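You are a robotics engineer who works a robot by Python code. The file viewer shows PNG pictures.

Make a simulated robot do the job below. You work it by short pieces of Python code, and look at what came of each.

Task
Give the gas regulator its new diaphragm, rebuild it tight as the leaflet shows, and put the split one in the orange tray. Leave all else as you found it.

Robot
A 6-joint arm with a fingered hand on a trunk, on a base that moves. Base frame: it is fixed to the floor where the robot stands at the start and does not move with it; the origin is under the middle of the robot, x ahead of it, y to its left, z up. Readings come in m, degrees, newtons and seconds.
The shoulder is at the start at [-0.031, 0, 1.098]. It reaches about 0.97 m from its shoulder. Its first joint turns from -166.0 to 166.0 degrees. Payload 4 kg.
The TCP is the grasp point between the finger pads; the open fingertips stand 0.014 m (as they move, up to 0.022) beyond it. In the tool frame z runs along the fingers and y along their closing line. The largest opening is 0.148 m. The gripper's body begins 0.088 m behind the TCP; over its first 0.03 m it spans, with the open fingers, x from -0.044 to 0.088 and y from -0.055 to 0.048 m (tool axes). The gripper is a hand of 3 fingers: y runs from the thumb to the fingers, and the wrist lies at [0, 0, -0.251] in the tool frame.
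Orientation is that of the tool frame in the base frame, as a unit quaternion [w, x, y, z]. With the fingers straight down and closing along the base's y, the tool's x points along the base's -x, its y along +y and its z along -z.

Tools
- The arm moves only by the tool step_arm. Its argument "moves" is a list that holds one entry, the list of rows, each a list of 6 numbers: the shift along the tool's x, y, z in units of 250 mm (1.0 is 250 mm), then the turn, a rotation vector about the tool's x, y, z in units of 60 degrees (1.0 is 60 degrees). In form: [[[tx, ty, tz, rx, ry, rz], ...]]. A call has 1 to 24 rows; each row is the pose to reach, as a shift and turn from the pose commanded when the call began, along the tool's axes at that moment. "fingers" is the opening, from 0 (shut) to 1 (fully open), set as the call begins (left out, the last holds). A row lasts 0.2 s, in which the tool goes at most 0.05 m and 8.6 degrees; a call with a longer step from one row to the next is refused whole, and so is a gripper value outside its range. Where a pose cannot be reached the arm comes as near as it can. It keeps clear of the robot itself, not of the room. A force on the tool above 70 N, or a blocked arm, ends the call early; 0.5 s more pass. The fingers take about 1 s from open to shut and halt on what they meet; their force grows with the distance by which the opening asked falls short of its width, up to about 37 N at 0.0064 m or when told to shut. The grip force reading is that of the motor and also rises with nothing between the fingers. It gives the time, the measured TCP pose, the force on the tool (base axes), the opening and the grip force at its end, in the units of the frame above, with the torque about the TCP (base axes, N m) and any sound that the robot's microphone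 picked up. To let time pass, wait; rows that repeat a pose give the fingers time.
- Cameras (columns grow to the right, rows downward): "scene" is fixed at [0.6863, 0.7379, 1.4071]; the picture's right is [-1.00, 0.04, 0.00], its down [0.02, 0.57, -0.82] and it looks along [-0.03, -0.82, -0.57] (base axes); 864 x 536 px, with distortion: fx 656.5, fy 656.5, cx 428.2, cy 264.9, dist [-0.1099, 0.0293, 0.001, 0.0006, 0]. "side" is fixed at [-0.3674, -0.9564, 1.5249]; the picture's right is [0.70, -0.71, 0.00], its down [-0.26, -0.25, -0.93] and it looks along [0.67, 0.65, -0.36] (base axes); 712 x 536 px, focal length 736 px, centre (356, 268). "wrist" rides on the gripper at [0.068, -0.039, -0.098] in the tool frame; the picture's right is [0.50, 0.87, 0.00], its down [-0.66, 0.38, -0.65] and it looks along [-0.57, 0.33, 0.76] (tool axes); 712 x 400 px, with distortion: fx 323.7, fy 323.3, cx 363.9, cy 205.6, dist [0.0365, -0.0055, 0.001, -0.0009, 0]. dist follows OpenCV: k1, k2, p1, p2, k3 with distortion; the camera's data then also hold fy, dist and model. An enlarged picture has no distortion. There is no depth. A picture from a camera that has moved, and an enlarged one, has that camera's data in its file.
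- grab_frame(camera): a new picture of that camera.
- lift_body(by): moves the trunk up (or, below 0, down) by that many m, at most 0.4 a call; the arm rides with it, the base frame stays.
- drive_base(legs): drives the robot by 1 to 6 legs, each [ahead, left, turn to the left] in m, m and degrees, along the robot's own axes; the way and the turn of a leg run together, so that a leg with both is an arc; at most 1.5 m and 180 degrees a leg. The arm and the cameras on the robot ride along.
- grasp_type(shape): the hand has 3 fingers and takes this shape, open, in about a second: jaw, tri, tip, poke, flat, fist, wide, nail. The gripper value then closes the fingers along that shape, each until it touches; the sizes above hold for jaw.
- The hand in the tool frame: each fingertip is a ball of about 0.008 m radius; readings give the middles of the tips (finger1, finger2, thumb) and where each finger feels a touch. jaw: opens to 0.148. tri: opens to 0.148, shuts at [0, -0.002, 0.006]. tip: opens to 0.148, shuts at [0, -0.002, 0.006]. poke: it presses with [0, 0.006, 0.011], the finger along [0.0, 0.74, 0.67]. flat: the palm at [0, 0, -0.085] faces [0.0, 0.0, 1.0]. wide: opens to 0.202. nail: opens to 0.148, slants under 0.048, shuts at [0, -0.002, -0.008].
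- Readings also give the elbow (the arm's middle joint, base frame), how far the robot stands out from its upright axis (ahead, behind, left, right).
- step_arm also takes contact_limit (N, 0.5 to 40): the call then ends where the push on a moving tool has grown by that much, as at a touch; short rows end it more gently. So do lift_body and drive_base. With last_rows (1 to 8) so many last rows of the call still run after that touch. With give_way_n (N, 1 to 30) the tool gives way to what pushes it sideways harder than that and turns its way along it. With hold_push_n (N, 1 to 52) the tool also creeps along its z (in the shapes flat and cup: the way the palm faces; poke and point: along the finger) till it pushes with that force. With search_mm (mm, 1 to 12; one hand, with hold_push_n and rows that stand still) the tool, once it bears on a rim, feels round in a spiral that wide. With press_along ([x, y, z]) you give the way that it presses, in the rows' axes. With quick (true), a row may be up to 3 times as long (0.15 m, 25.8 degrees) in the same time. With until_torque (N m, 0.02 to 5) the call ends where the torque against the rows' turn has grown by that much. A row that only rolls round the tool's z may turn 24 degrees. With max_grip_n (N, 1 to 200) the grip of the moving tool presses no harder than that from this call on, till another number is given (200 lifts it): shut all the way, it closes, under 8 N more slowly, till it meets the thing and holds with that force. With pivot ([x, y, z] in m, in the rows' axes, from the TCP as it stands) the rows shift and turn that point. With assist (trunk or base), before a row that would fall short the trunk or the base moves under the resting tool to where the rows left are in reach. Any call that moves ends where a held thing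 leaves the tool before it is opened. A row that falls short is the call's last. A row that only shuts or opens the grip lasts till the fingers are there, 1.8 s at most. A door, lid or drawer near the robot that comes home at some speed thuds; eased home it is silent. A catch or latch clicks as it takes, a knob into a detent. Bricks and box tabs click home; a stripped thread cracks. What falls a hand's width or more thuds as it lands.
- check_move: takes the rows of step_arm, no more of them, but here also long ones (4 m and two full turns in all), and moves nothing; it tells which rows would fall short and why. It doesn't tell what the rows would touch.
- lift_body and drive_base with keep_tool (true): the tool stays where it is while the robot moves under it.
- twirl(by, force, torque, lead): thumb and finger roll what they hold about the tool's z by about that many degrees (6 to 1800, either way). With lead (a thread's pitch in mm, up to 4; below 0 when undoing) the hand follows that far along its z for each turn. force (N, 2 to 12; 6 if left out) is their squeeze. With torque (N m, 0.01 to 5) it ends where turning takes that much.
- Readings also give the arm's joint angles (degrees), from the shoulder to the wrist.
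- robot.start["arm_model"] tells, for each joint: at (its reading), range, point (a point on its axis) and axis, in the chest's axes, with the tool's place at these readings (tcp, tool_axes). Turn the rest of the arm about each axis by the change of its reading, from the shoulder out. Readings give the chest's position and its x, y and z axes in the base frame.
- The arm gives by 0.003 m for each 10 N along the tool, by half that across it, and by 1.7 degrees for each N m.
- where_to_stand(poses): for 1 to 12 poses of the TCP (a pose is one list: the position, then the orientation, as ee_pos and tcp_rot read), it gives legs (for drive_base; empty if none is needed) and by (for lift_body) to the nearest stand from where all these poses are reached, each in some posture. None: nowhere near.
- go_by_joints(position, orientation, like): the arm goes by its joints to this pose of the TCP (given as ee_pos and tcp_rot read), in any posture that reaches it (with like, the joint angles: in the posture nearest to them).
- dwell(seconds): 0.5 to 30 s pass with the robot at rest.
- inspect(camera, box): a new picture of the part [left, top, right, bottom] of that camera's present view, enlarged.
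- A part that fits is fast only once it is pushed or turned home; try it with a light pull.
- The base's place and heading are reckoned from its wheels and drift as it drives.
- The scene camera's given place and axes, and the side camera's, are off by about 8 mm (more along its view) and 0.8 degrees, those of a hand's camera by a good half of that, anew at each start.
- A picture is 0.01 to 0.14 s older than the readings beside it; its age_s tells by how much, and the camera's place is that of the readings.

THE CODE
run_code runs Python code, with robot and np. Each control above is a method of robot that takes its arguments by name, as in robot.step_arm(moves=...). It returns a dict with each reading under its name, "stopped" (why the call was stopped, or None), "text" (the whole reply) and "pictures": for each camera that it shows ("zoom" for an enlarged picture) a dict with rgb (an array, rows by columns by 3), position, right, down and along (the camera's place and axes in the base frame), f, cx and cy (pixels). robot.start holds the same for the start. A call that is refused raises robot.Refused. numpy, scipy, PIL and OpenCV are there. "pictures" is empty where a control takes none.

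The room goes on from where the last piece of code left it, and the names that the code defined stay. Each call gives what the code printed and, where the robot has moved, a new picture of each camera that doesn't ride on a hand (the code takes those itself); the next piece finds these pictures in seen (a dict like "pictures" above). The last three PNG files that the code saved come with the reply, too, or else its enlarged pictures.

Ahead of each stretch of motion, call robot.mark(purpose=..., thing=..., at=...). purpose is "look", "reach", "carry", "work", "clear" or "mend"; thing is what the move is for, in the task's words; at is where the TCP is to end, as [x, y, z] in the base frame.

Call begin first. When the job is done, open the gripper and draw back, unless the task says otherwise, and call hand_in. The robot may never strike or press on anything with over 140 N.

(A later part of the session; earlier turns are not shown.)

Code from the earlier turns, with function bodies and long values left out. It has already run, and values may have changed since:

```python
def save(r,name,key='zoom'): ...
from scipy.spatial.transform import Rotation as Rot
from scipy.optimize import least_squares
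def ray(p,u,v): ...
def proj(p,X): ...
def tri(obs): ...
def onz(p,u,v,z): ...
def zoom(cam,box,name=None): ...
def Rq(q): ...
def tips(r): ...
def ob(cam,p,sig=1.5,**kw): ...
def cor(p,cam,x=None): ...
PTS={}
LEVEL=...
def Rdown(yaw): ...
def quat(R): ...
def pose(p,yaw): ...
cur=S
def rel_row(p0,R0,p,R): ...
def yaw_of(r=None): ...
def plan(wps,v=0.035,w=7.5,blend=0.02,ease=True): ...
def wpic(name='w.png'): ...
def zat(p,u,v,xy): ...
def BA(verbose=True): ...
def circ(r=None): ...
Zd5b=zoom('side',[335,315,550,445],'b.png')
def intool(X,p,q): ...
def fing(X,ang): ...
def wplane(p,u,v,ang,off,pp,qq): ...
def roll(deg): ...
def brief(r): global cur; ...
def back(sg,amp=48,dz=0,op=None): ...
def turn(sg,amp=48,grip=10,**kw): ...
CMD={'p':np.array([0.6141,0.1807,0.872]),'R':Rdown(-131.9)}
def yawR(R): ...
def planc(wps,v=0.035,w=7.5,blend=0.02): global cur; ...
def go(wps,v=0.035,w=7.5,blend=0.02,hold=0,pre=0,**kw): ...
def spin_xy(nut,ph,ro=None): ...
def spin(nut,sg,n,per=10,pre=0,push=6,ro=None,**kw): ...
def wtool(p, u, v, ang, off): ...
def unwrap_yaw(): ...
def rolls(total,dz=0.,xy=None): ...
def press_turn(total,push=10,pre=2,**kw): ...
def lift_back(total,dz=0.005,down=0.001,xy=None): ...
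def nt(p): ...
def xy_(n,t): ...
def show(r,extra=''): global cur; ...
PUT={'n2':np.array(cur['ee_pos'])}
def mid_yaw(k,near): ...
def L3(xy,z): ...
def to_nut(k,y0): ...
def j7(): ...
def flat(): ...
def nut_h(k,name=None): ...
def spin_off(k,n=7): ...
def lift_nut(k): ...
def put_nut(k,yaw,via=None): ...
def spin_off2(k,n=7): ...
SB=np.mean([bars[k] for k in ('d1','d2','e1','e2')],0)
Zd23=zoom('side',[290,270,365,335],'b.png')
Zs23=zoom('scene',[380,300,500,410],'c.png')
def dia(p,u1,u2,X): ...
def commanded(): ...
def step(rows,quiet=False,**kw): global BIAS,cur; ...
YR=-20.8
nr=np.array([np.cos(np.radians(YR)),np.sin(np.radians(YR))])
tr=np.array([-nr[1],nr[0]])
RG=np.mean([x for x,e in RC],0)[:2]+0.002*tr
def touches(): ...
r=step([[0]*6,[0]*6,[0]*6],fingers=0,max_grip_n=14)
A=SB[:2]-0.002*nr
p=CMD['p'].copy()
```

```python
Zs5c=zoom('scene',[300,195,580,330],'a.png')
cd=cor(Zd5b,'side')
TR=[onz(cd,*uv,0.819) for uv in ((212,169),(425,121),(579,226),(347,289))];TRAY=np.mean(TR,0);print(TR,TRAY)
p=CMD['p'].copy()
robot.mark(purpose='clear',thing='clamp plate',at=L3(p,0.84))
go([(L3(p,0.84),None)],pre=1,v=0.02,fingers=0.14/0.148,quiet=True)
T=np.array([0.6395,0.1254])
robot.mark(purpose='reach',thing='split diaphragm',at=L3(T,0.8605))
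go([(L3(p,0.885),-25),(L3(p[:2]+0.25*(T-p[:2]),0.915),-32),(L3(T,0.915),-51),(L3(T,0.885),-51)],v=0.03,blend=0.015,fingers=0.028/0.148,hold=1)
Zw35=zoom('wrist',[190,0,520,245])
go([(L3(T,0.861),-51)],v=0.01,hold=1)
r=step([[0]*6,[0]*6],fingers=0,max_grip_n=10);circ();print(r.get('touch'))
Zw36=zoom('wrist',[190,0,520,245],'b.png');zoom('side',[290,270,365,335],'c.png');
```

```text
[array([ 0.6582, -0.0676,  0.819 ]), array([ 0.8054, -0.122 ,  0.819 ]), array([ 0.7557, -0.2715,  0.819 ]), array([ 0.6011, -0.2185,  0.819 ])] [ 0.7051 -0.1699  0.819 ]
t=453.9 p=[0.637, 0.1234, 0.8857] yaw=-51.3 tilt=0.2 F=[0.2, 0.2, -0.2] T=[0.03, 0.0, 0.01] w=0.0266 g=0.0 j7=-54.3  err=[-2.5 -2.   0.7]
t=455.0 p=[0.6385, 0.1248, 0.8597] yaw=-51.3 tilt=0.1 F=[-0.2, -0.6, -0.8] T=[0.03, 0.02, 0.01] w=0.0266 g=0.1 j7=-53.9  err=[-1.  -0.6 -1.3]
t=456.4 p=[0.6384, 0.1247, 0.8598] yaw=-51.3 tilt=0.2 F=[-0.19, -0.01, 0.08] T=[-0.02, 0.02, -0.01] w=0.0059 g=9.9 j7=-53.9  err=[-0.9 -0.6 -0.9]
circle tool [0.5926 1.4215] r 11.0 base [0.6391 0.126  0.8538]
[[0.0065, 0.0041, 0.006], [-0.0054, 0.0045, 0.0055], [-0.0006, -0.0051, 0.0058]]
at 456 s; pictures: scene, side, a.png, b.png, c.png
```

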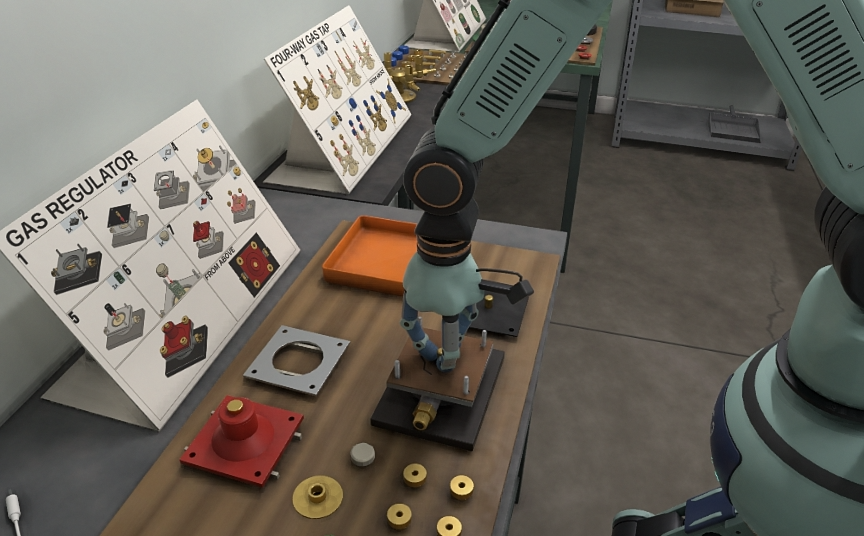

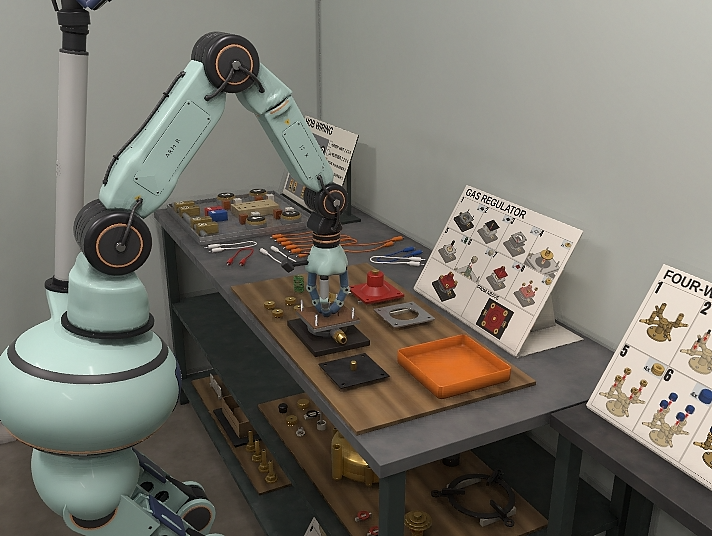

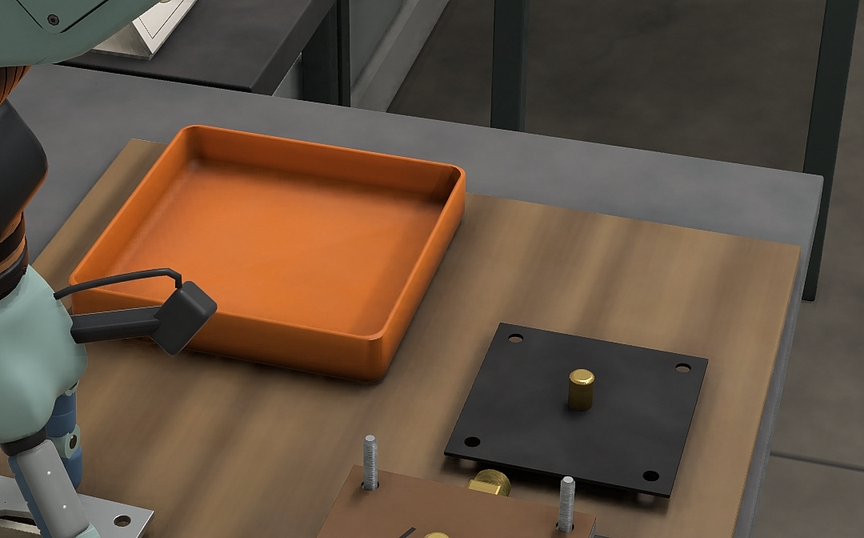

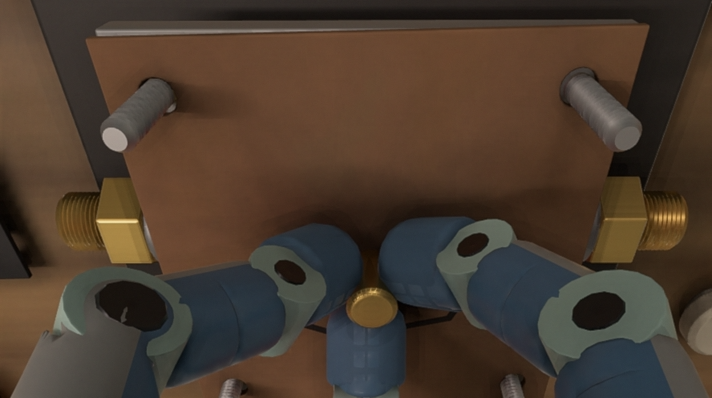

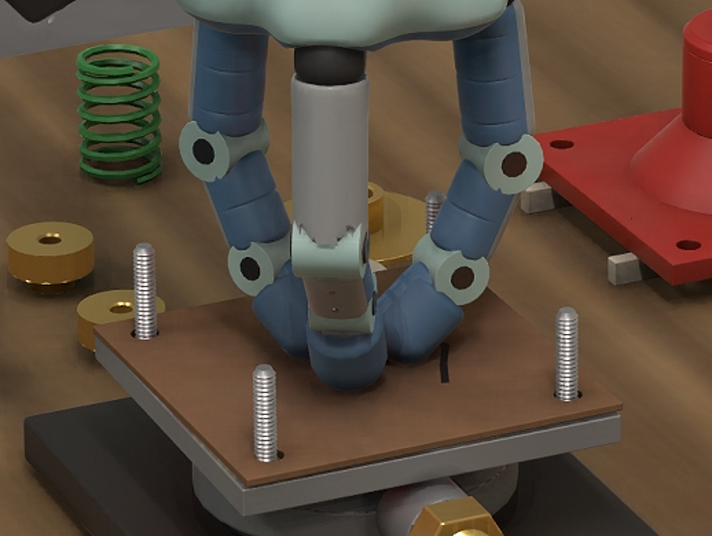

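```python
ob('wrist',Zw36,3,n2b=(628,137),n3b=(114,139))
robot.mark(purpose='carry',thing='split diaphragm',at=L3(TRAY,0.811))
go([([0.6386,0.1247,0.866],-51),([0.6386,0.1247,0.905],-51)],v=0.005,blend=0.001,contact_limit=6);circ()
Zw37=zoom('wrist',[190,0,520,245],'a.png');zoom('side',[290,270,365,335],'b.png');zoom('scene',[365,300,510,420],'c.png');
```

```text
t=458.7 p=[0.6402, 0.124, 0.9057] yaw=-50.9 tilt=0.3 F=[0.2, 0.2, 0.1] T=[-0.01, -0.01, 0.01] w=0.0062 g=9.9 j7=-55.1  err=[ 1.6 -0.7  0.7]
circle tool [-0.2837  1.3797] r 11.0 base [0.6414 0.1247 0.8998]
at 459 s; pictures: scene, side, a.png, b.png, c.png
```

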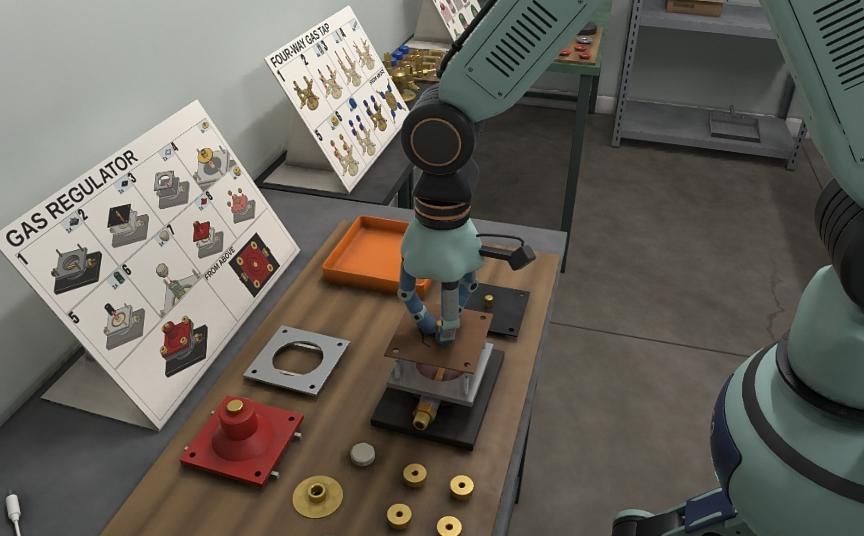

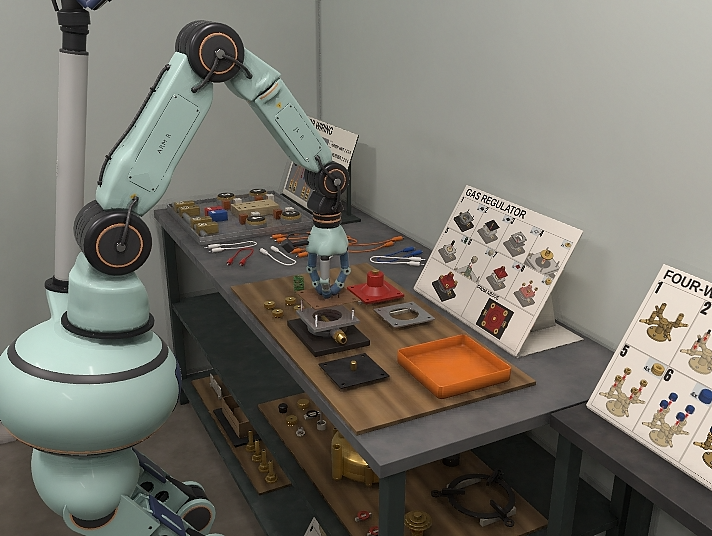

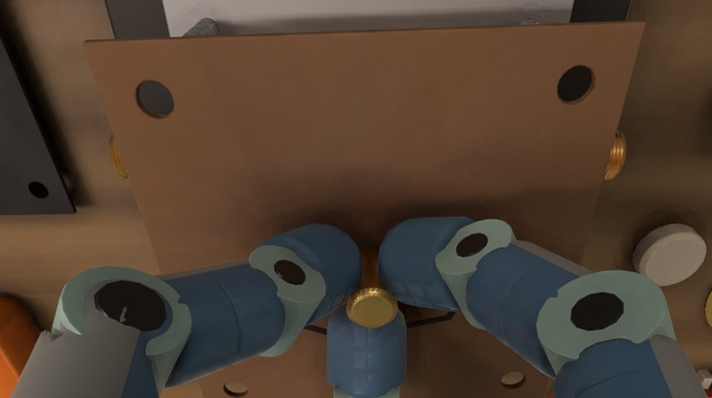

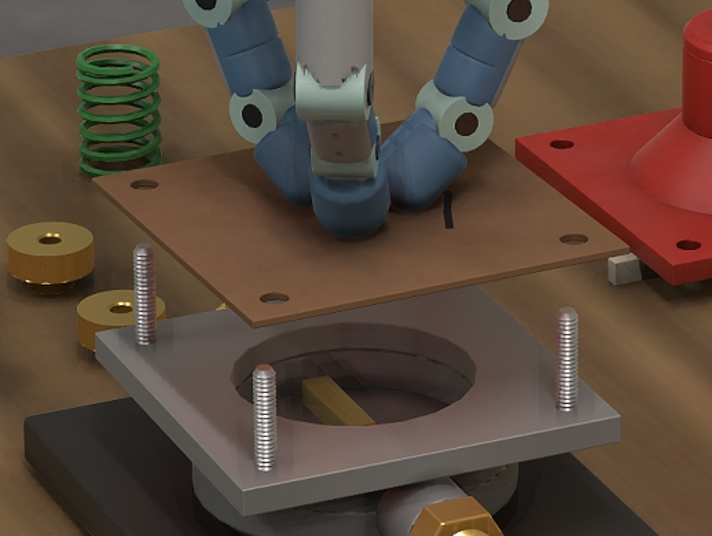

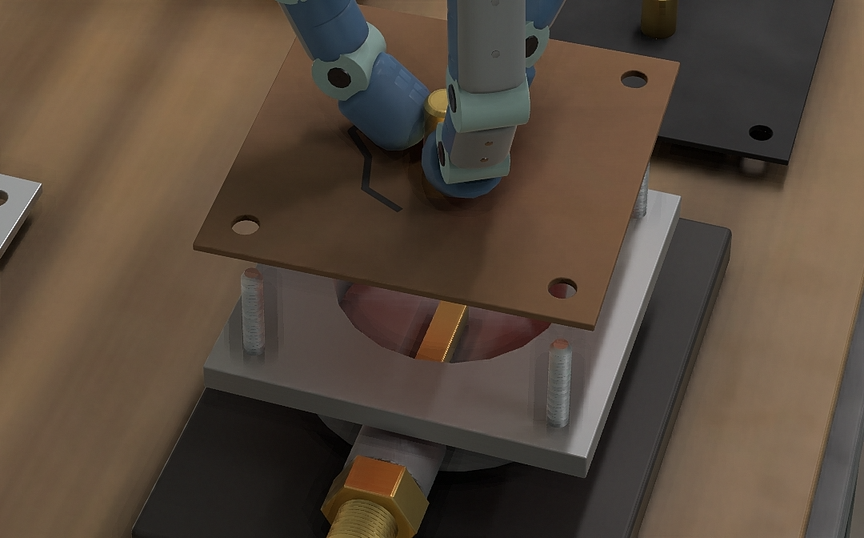

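```python
p=CMD['p'].copy();A=TRAY[:2]
go([(L3(p[:2]+0.05*(A-p[:2]),0.91),-51),(L3(A,0.895),-50),(L3(A,0.826),-50)],v=0.035,blend=0.02)
go((L3(A,0.805),None),v=0.004,contact_limit=2.5)
zoom('wrist',[100,0,620,300],'a.png')
Zs38=zoom('scene',[435,270,545,345],'b.png');Zd38=zoom('side',[310,340,400,400],'c.png')
```

```text
t=461.5 p=[0.7066, -0.1697, 0.8223] yaw=-49.9 tilt=0.3 F=[-0.3, -0.2, 0.0] T=[0.03, -0.02, -0.01] w=0.0063 g=9.9 j7=-83.0  err=[ 1.5  0.2 -3.7]
t=463.2 p=[0.7057, -0.1695, 0.8115] yaw=-49.9 tilt=0.2 F=[-0.2, -0.5, 0.5] T=[0.05, 0.01, -0.02] w=0.0067 g=10.0 j7=-83.0 stopped in row 6: the force on the tool changed by as much as was asked; the commanded pose now lies on the ro err=[ 0.5  0.4 -0.1]
at 463 s; pictures: scene, side, a.png, b.png, c.png
```

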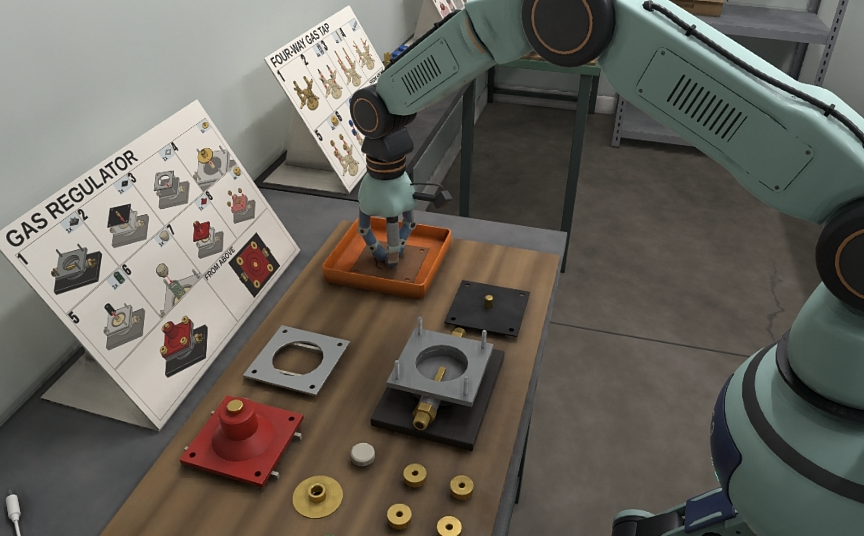

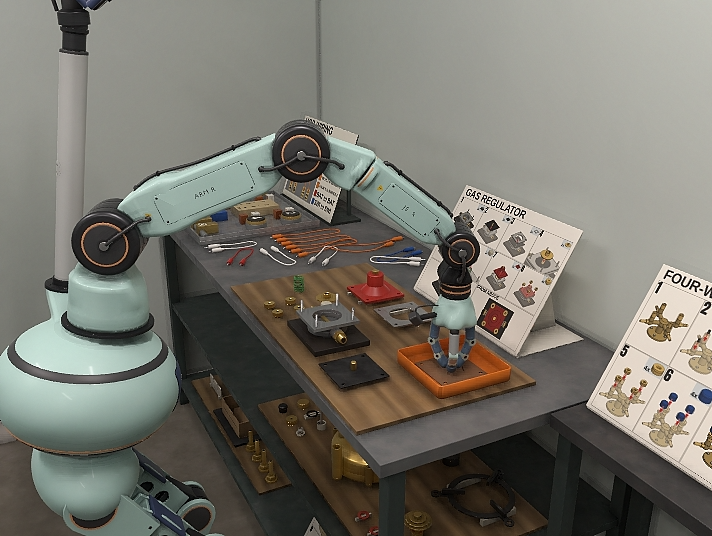

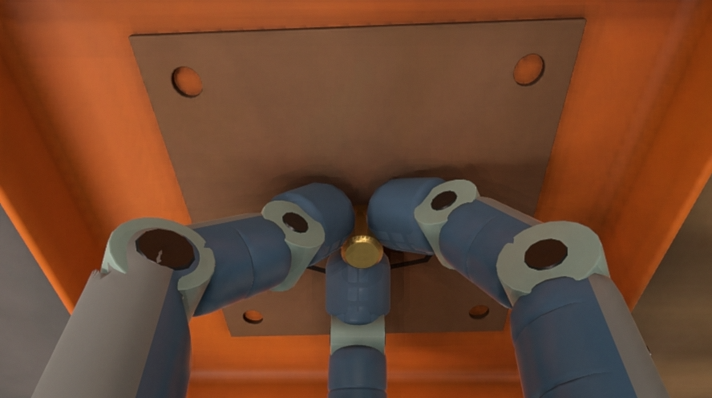

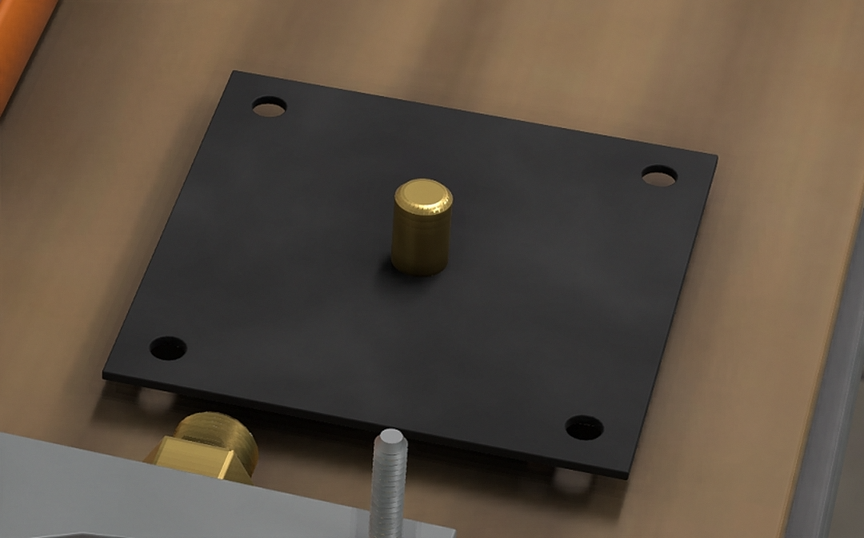

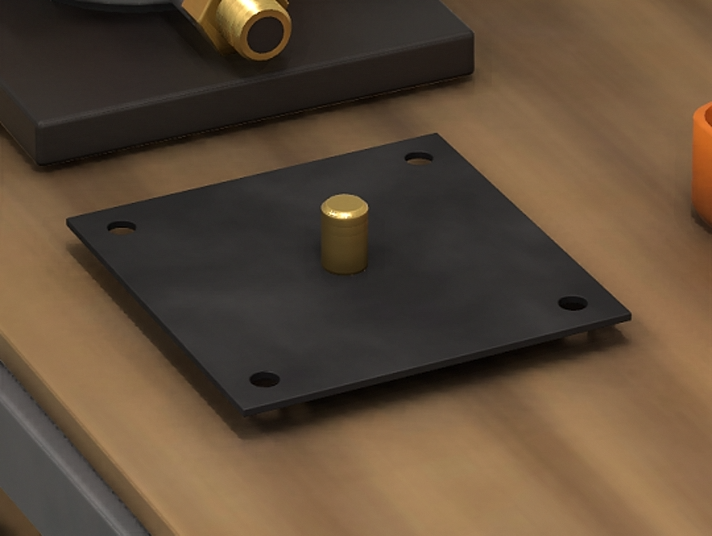

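```python
ob('scene',Zs38,h4b=(269,106),h3b=(659,175),h2b=(584,427),h1b=(168,348),pinb=(424,193))
ob('side',Zd38,h4b=(572,302),h3b=(264,379),h2b=(121,227),h1b=(419,158),pinb=(344,202))
ob('scene',Zs23,n1b=(224,298),n2b=(560,376),n3b=(648,151),n4b=(334,85));ob('side',Zd23,n1b=(436,194),n2b=(144,247),n3b=(264,368),n4b=(567,311))
LEVEL.append(['h1b','h2b','h3b','h4b'])
BA(('n1b','n2b','n3b','n4b','h1b','h2b','h3b','h4b','pinb'))
def sq(P):
    """centre and yaw of 4 points in order 1(+n+t),2(-n+t),3(-n-t),4(+n-t)"""
    P=np.array(P)[:,:2];c=P.mean(0);Q=np.array([[1,1],[-1,1],[-1,-1],[1,-1.]]);D=P-c
    return c,np.degrees(np.arctan2((Q[:,0]*D[:,1]-Q[:,1]*D[:,0]).sum(),(Q*D).sum())),np.linalg.norm(D,axis=1).mean()*2**.5
print(sq([PTS[f'h{i}b'] for i in (1,2,3,4)]),sq([PTS[f'n{i}b'] for i in (1,2,3,4)]))
T=PTS['pinb'][:2].copy();yd=sq([PTS[f'h{i}b'] for i in (1,2,3,4)])[1];zt=PTS['h1b'][2]+0.0172
p=CMD['p'].copy()
robot.mark(purpose='clear',thing='split diaphragm',at=L3(p,0.85))
go([(L3(p,0.85),None)],pre=1,v=0.02,fingers=0.028/0.148,quiet=True)
robot.mark(purpose='reach',thing='new diaphragm',at=L3(T,zt))
go([(L3(p[:2]+0.1*(T-p[:2]),0.868),yd-30),(L3(T,0.868),yd-30),(L3(T,0.84),yd-30)],v=0.03,blend=0.012)
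go([(L3(T,zt),yd-30)],v=0.01,hold=1)
r=step([[0]*6,[0]*6],fingers=0,max_grip_n=10);circ();print(r.get('touch'))
Zw39=zoom('wrist',[170,0,560,260],'a.png')
```

```text
h1b [ 0.614  -0.0083  0.8002] [0.8 0.9 0.8]
h2b [0.533  0.0201 0.8003] [0.8 0.9 0.8]
h3b [ 0.5047 -0.0609  0.8002] [1.1 1.2 0.9]
h4b [ 0.5857 -0.089   0.8003] [1.  1.2 0.9]
n1b [0.695  0.1509 0.8698] [0.3 0.4 0.7]
n2b [0.6145 0.1809 0.8697] [0.2 0.2 0.7]
n3b [0.5845 0.1009 0.8697] [0.4 0.4 0.7]
n4b [0.6649 0.0707 0.8696] [0.5 0.5 0.7]
pinb [ 0.5594 -0.0343  0.818 ] [0.9 1.  0.8]
rms 0.7220995216435023 [('n2b', 'wrist', array([ 2.5, -4.4])), ('n3b', 'wrist', array([-0. , -4.1]))] [np.float64(0.3), array([1.5, 2.1]), array([0.5, 0.9])]
scene [  1.3937 -12.5676   6.7159] [-0.1442  0.185   0.0821]
side [-6.7475  1.4995 -0.7562] [-0.0752  0.0824 -0.0972]
wrist [0.131  1.9154 1.2522] [ 0.006   0.3093 -0.1859]
(array([ 0.5594, -0.0345]), np.float64(-19.251117164638938), np.float64(0.08573207980557133)) (array([0.6397, 0.1259]), np.float64(-20.55048939592149), np.float64(0.08572229294650353))
t=467.6 p=[0.5578, -0.035, 0.8392] yaw=-49.4 tilt=0.1 F=[-0.3, 0.3, -0.1] T=[0.0, 0.01, 0.0] w=0.0287 g=0.0 j7=-86.3  err=[-1.6 -0.7 -0.8]
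t=468.7 p=[0.5592, -0.0348, 0.8183] yaw=-49.4 tilt=0.3 F=[0.5, 0.5, -0.2] T=[-0.02, 0.01, 0.03] w=0.0287 g=0.0 j7=-86.4  err=[-0.2 -0.5  0.9]
t=470.1 p=[0.5591, -0.0348, 0.8184] yaw=-49.4 tilt=0.3 F=[0.13, 0.21, 0.39] T=[-0.01, -0.01, -0.02] w=0.0073 g=6.5 j7=-86.4  err=[-0.3 -0.4  0.8]
circle tool [-1.0376 -0.183 ] r 11.2 base [ 0.5596 -0.0357  0.8125]
[[0.0041, 0.0036, 0.0059], [-0.0063, 0.0037, 0.0064], [0.0, -0.0053, 0.0061]]
at 470 s; pictures: scene, side, a.png
```

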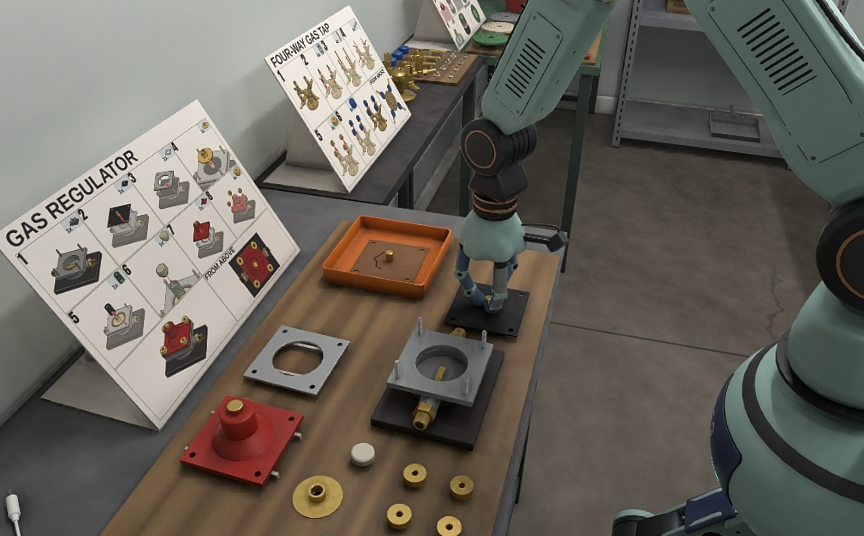

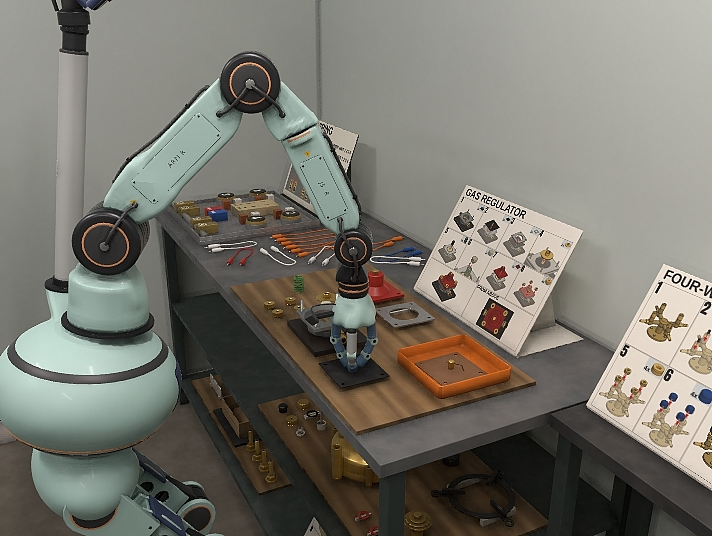

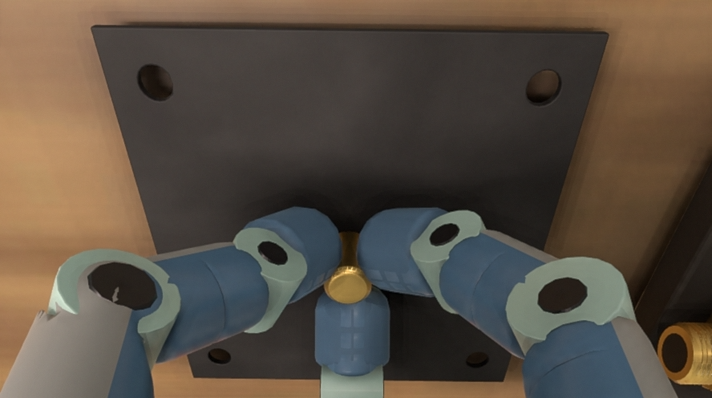

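```python
STUD=[PTS[f'n{i}b'].copy() for i in (1,2,3,4)];CEN,YS,_=sq(STUD)
p=CMD['p'].copy();T=CEN-[0.0002,-0.0003];yy=-49.3+(YS-yd)
robot.mark(purpose='carry',thing='new diaphragm',at=L3(T,0.862))
go([(L3(p,0.84),None),(L3(p,0.915),-49.5),(L3(T,0.915),yy),(L3(T,0.895),yy)],v=0.025,blend=0.012,hold=1);circ()
SBOX=[375,305,505,400];DBOX=[290,280,365,335]
def views():
    global Vs,Vd,Vw
    Vs=zoom('scene',SBOX,'a.png');Vd=zoom('side',DBOX,'b.png');Vw=zoom('wrist',[170,0,560,260],'c.png')
views()
```

```text
t=473.2 p=[0.6398, 0.1246, 0.897] yaw=-50.4 tilt=0.3 F=[0.8, -0.4, -1.9] T=[-0.01, -0.01, -0.01] w=0.0092 g=6.9 j7=-55.5  err=[ 0.2 -1.5  2.6]
circle tool [-1.1339  0.167 ] r 11.3 base [0.6407 0.1239 0.8915]
at 473 s; pictures: scene, side, a.png, b.png, c.png
```

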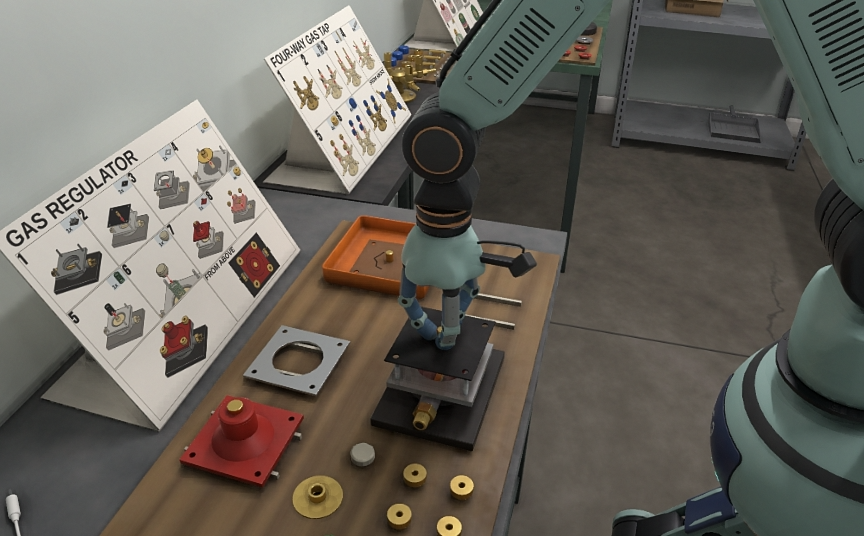

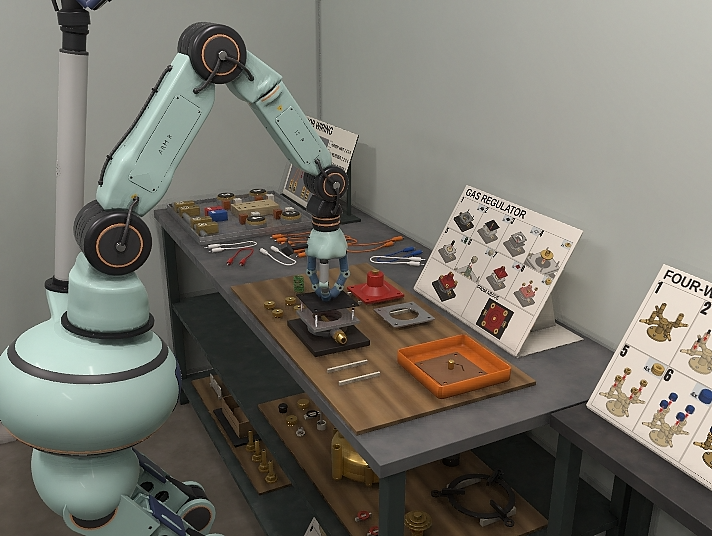

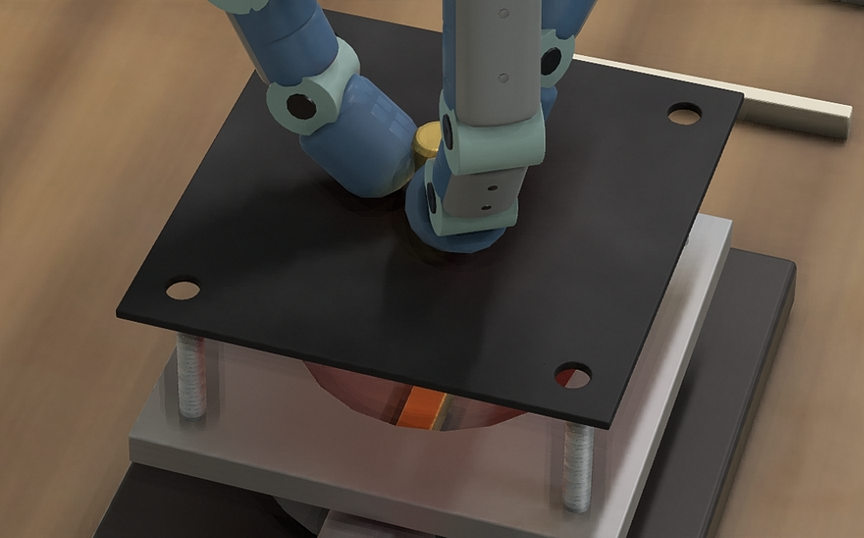

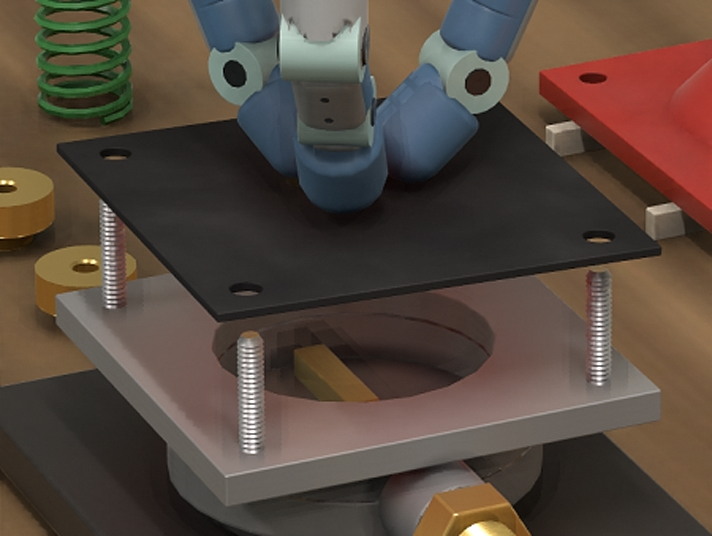

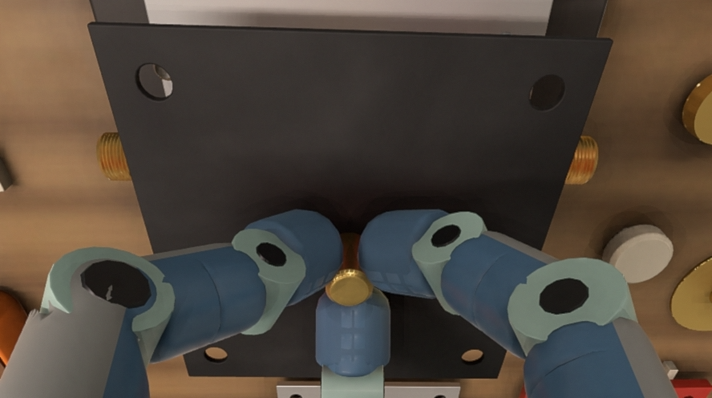

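```python
QS=np.array([[1,1,0],[-1,1,0],[-1,-1,0],[1,-1,0.]])*sq(STUD)[2]/2
def fitplate(obs,z0=0.88):
    def mod(x): return x[:3]+QS@(Rot.from_rotvec([x[3],x[4],0])*Rot.from_euler('z',x[5])).as_matrix().T
    def res(x):
        P=mod(x);return np.concatenate([proj(c,P[i-1])[0]-uv for c,d in obs for i,uv in d.items()]+[x[3:5]/0.05])
    s=least_squares(res,np.r_[CEN,z0,0,0,np.radians(YS)],x_scale=[1e-3]*3+[1e-2]*3);x=s.x;P=mod(x)
    print('centre',x[:3],'off mm',np.round((x[:2]-CEN)*1000,2),'dyaw',round(np.degrees(x[5])-YS,2),'tilt',np.round(np.degrees(x[3:5]),2),'res',np.round(np.abs(s.fun).max(),1))
    print('holes-studs mm',np.round((P-np.array(STUD))*1000,1).tolist());return x
x=fitplate([(cor(Vs,'scene'),{1:(183,287),2:(573,374),3:(685,113)}),(cor(Vd,'side'),{2:(115,154),3:(246,289),4:(599,236)})])
print(proj(cor(Vd,'side'),STUD),CMD['p'],yawR(CMD['R']))
```

```text
centre [0.6403 0.1258 0.879 ] off mm [ 0.62 -0.05] dyaw -1.4 tilt [-0.09  1.67] res 0.8
holes-studs mm [[1.1, -1.3, 7.5], [2.1, 0.7, 9.9], [0.1, 1.2, 10.9], [-0.8, -0.7, 8.7]]
[[448.6262 134.9659]
 [111.9684 195.9558]
 [250.1878 334.7731]
 [599.0971 269.2351]] [0.6396 0.1259 0.8955] -50.55315723942811
at 473 s; pictures: none, as the robot has not moved
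```

```python
def aligned(x,dz,extra=(0,0),ktilt=0.8):
    """hand pose that puts the fitted plate (x) on the studs, lowered by dz"""
    Rc=(Rot.from_euler('z',np.radians(YS)-x[5])*Rot.from_rotvec([-ktilt*x[3],-ktilt*x[4],0])).as_matrix()
    p=np.r_[CEN+extra,x[2]+dz]+Rc@(CMD['p']-x[:3]);return p,Rc@CMD['R']
p,R=aligned(x,-0.003,(0,-0.0005));print(p)
go([(p,R),(p-[0,0,0.009],R)],v=0.002,w=0.7,blend=0.0,contact_limit=2)
views()
```

```text
[0.6386 0.1254 0.8925]
t=475.5 p=[0.638, 0.1258, 0.8856] yaw=-49.3 tilt=1.4 F=[0.1, -1.1, -1.2] T=[0.0, -0.02, 0.03] w=0.0093 g=7.2 j7=-57.4  err=[-0.6  0.4  2.1]
at 476 s; pictures: scene, side, a.png, b.png, c.png
```

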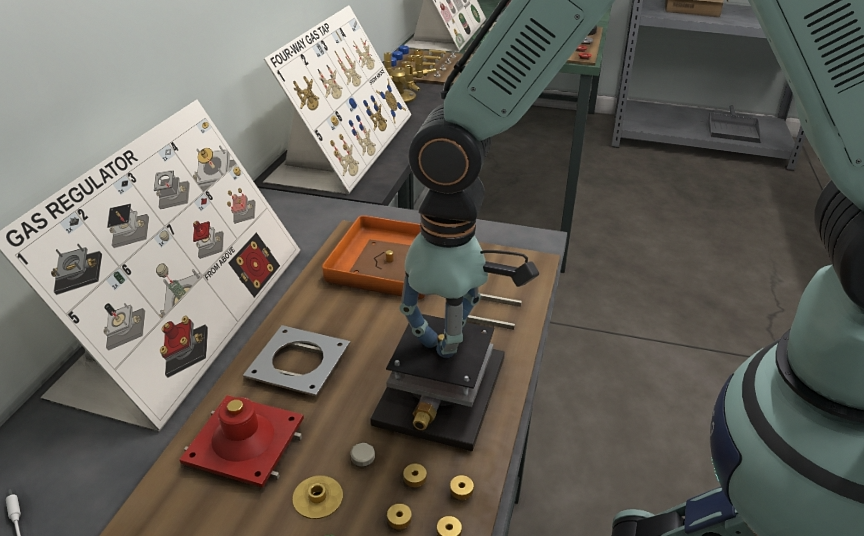

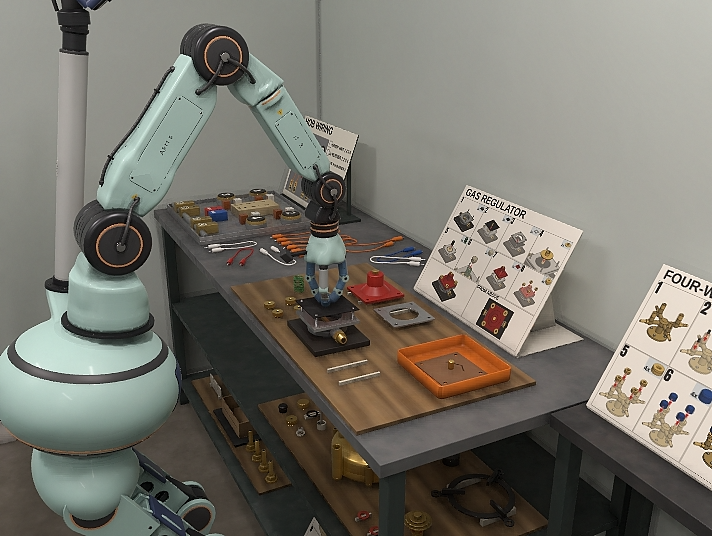

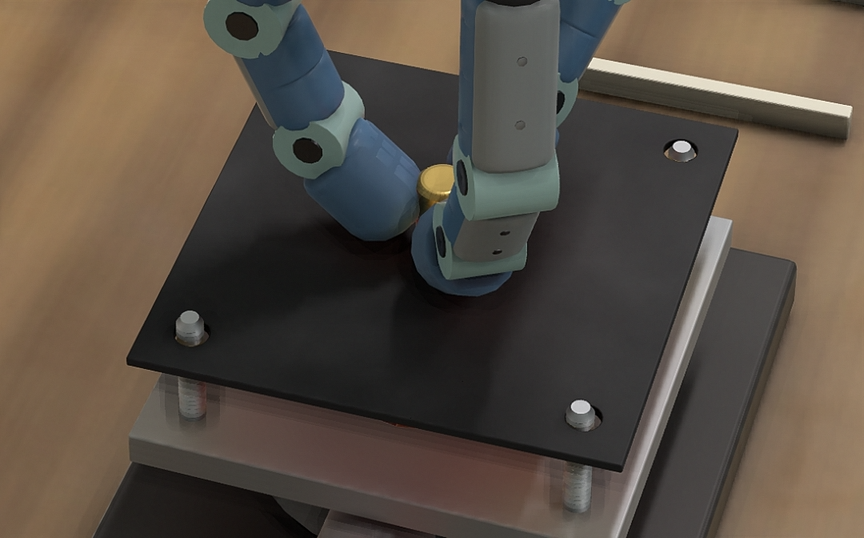

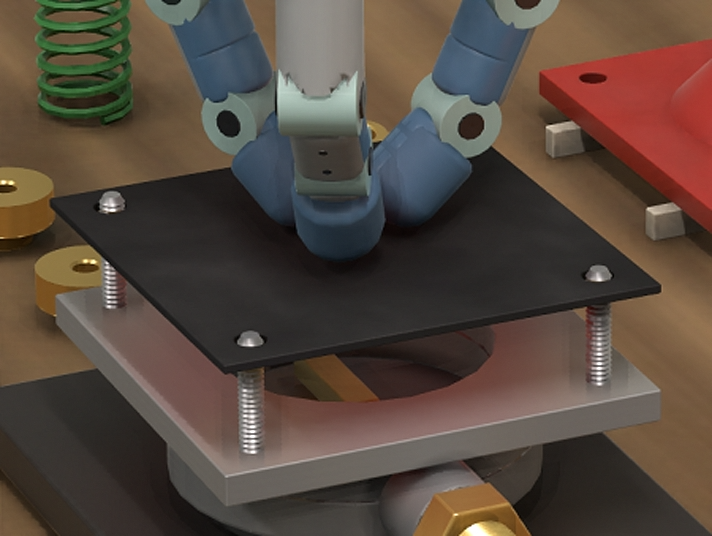

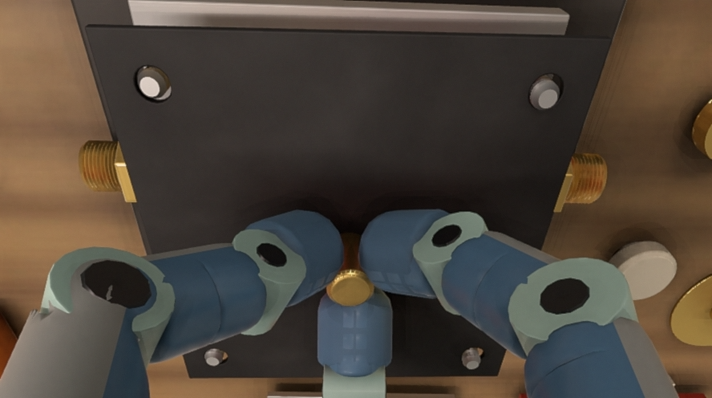

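```python
p=CMD['p'].copy();p[:2]+=[0.0004,-0.0004]
go([(L3(p,0.857),CMD['R'])],v=0.004,contact_limit=6);print(cur.get('touch'))
views()
```

```text
t=477.8 p=[0.6391, 0.1248, 0.8613] yaw=-49.3 tilt=1.4 F=[0.5, 1.3, 1.9] T=[0.04, -0.01, 0.02] w=0.0079 g=9.6 j7=-57.8 stopped in row 8: the force on the tool changed by as much as was asked; the commanded pose now lies on the ro err=[ 0.2 -0.5  0.1]
[[0.0044, 0.0042, 0.0059], [-0.0059, 0.0041, 0.0058], [-0.0006, -0.0049, 0.0043]]
at 478 s; pictures: scene, side, a.png, b.png, c.png
```

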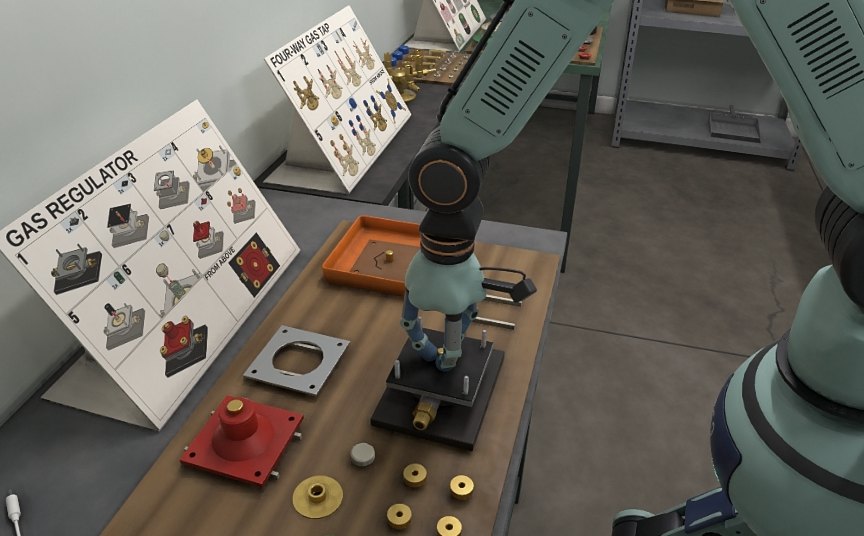

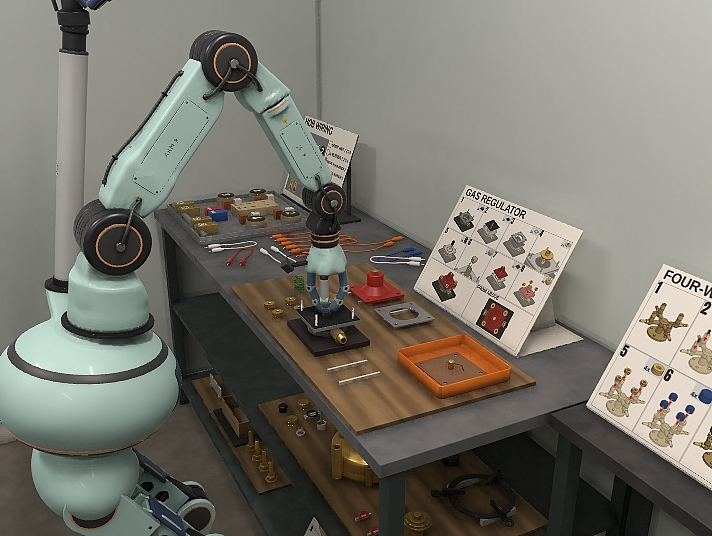

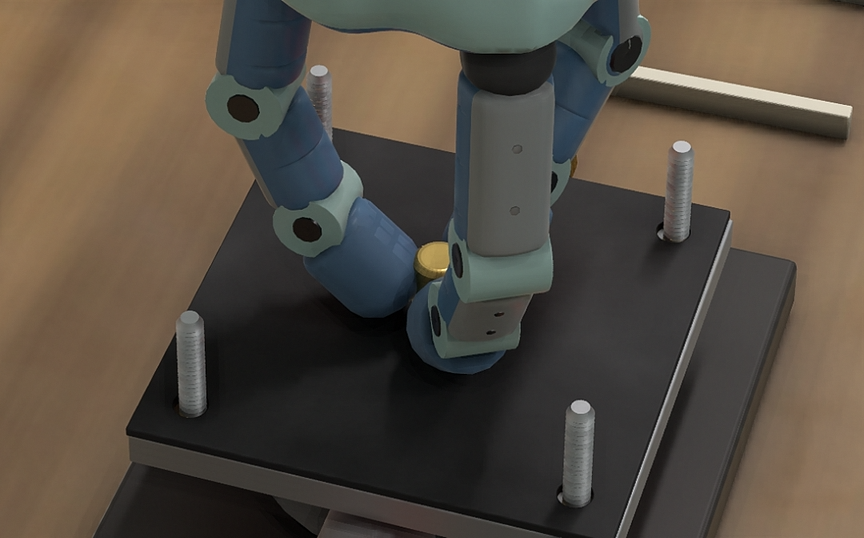

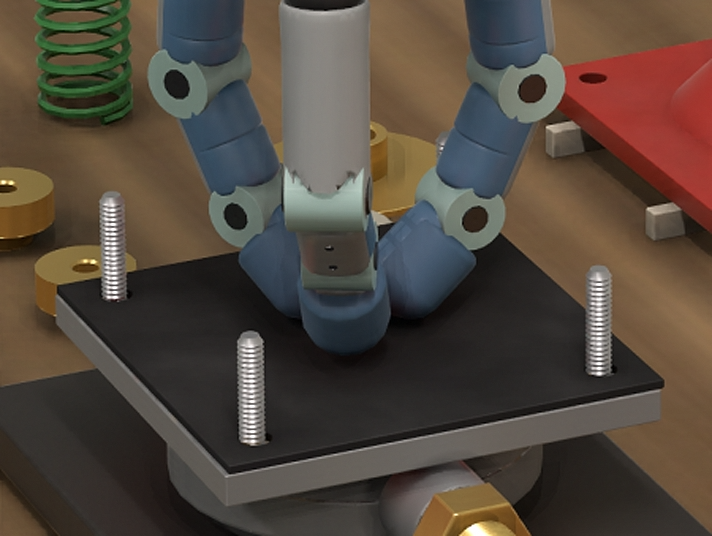

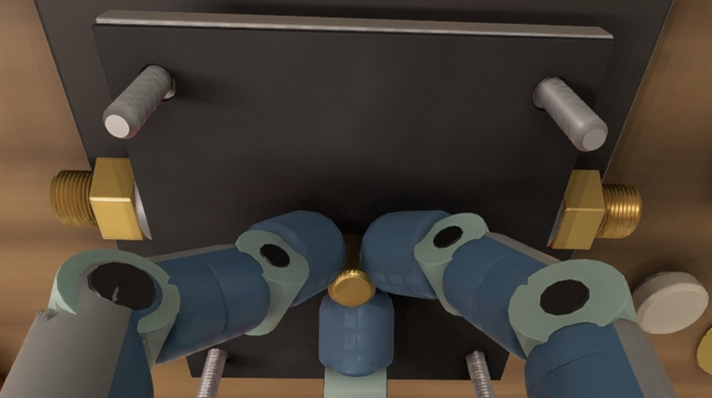

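```python
Zs40=zoom('scene',[235,315,360,402],'a.png');Zd40=zoom('side',[370,290,440,340],'b.png')
Zs41=zoom('scene',[170,385,320,495],'c.png')
```

```text
at 478 s; pictures: a.png, b.png, c.png
```

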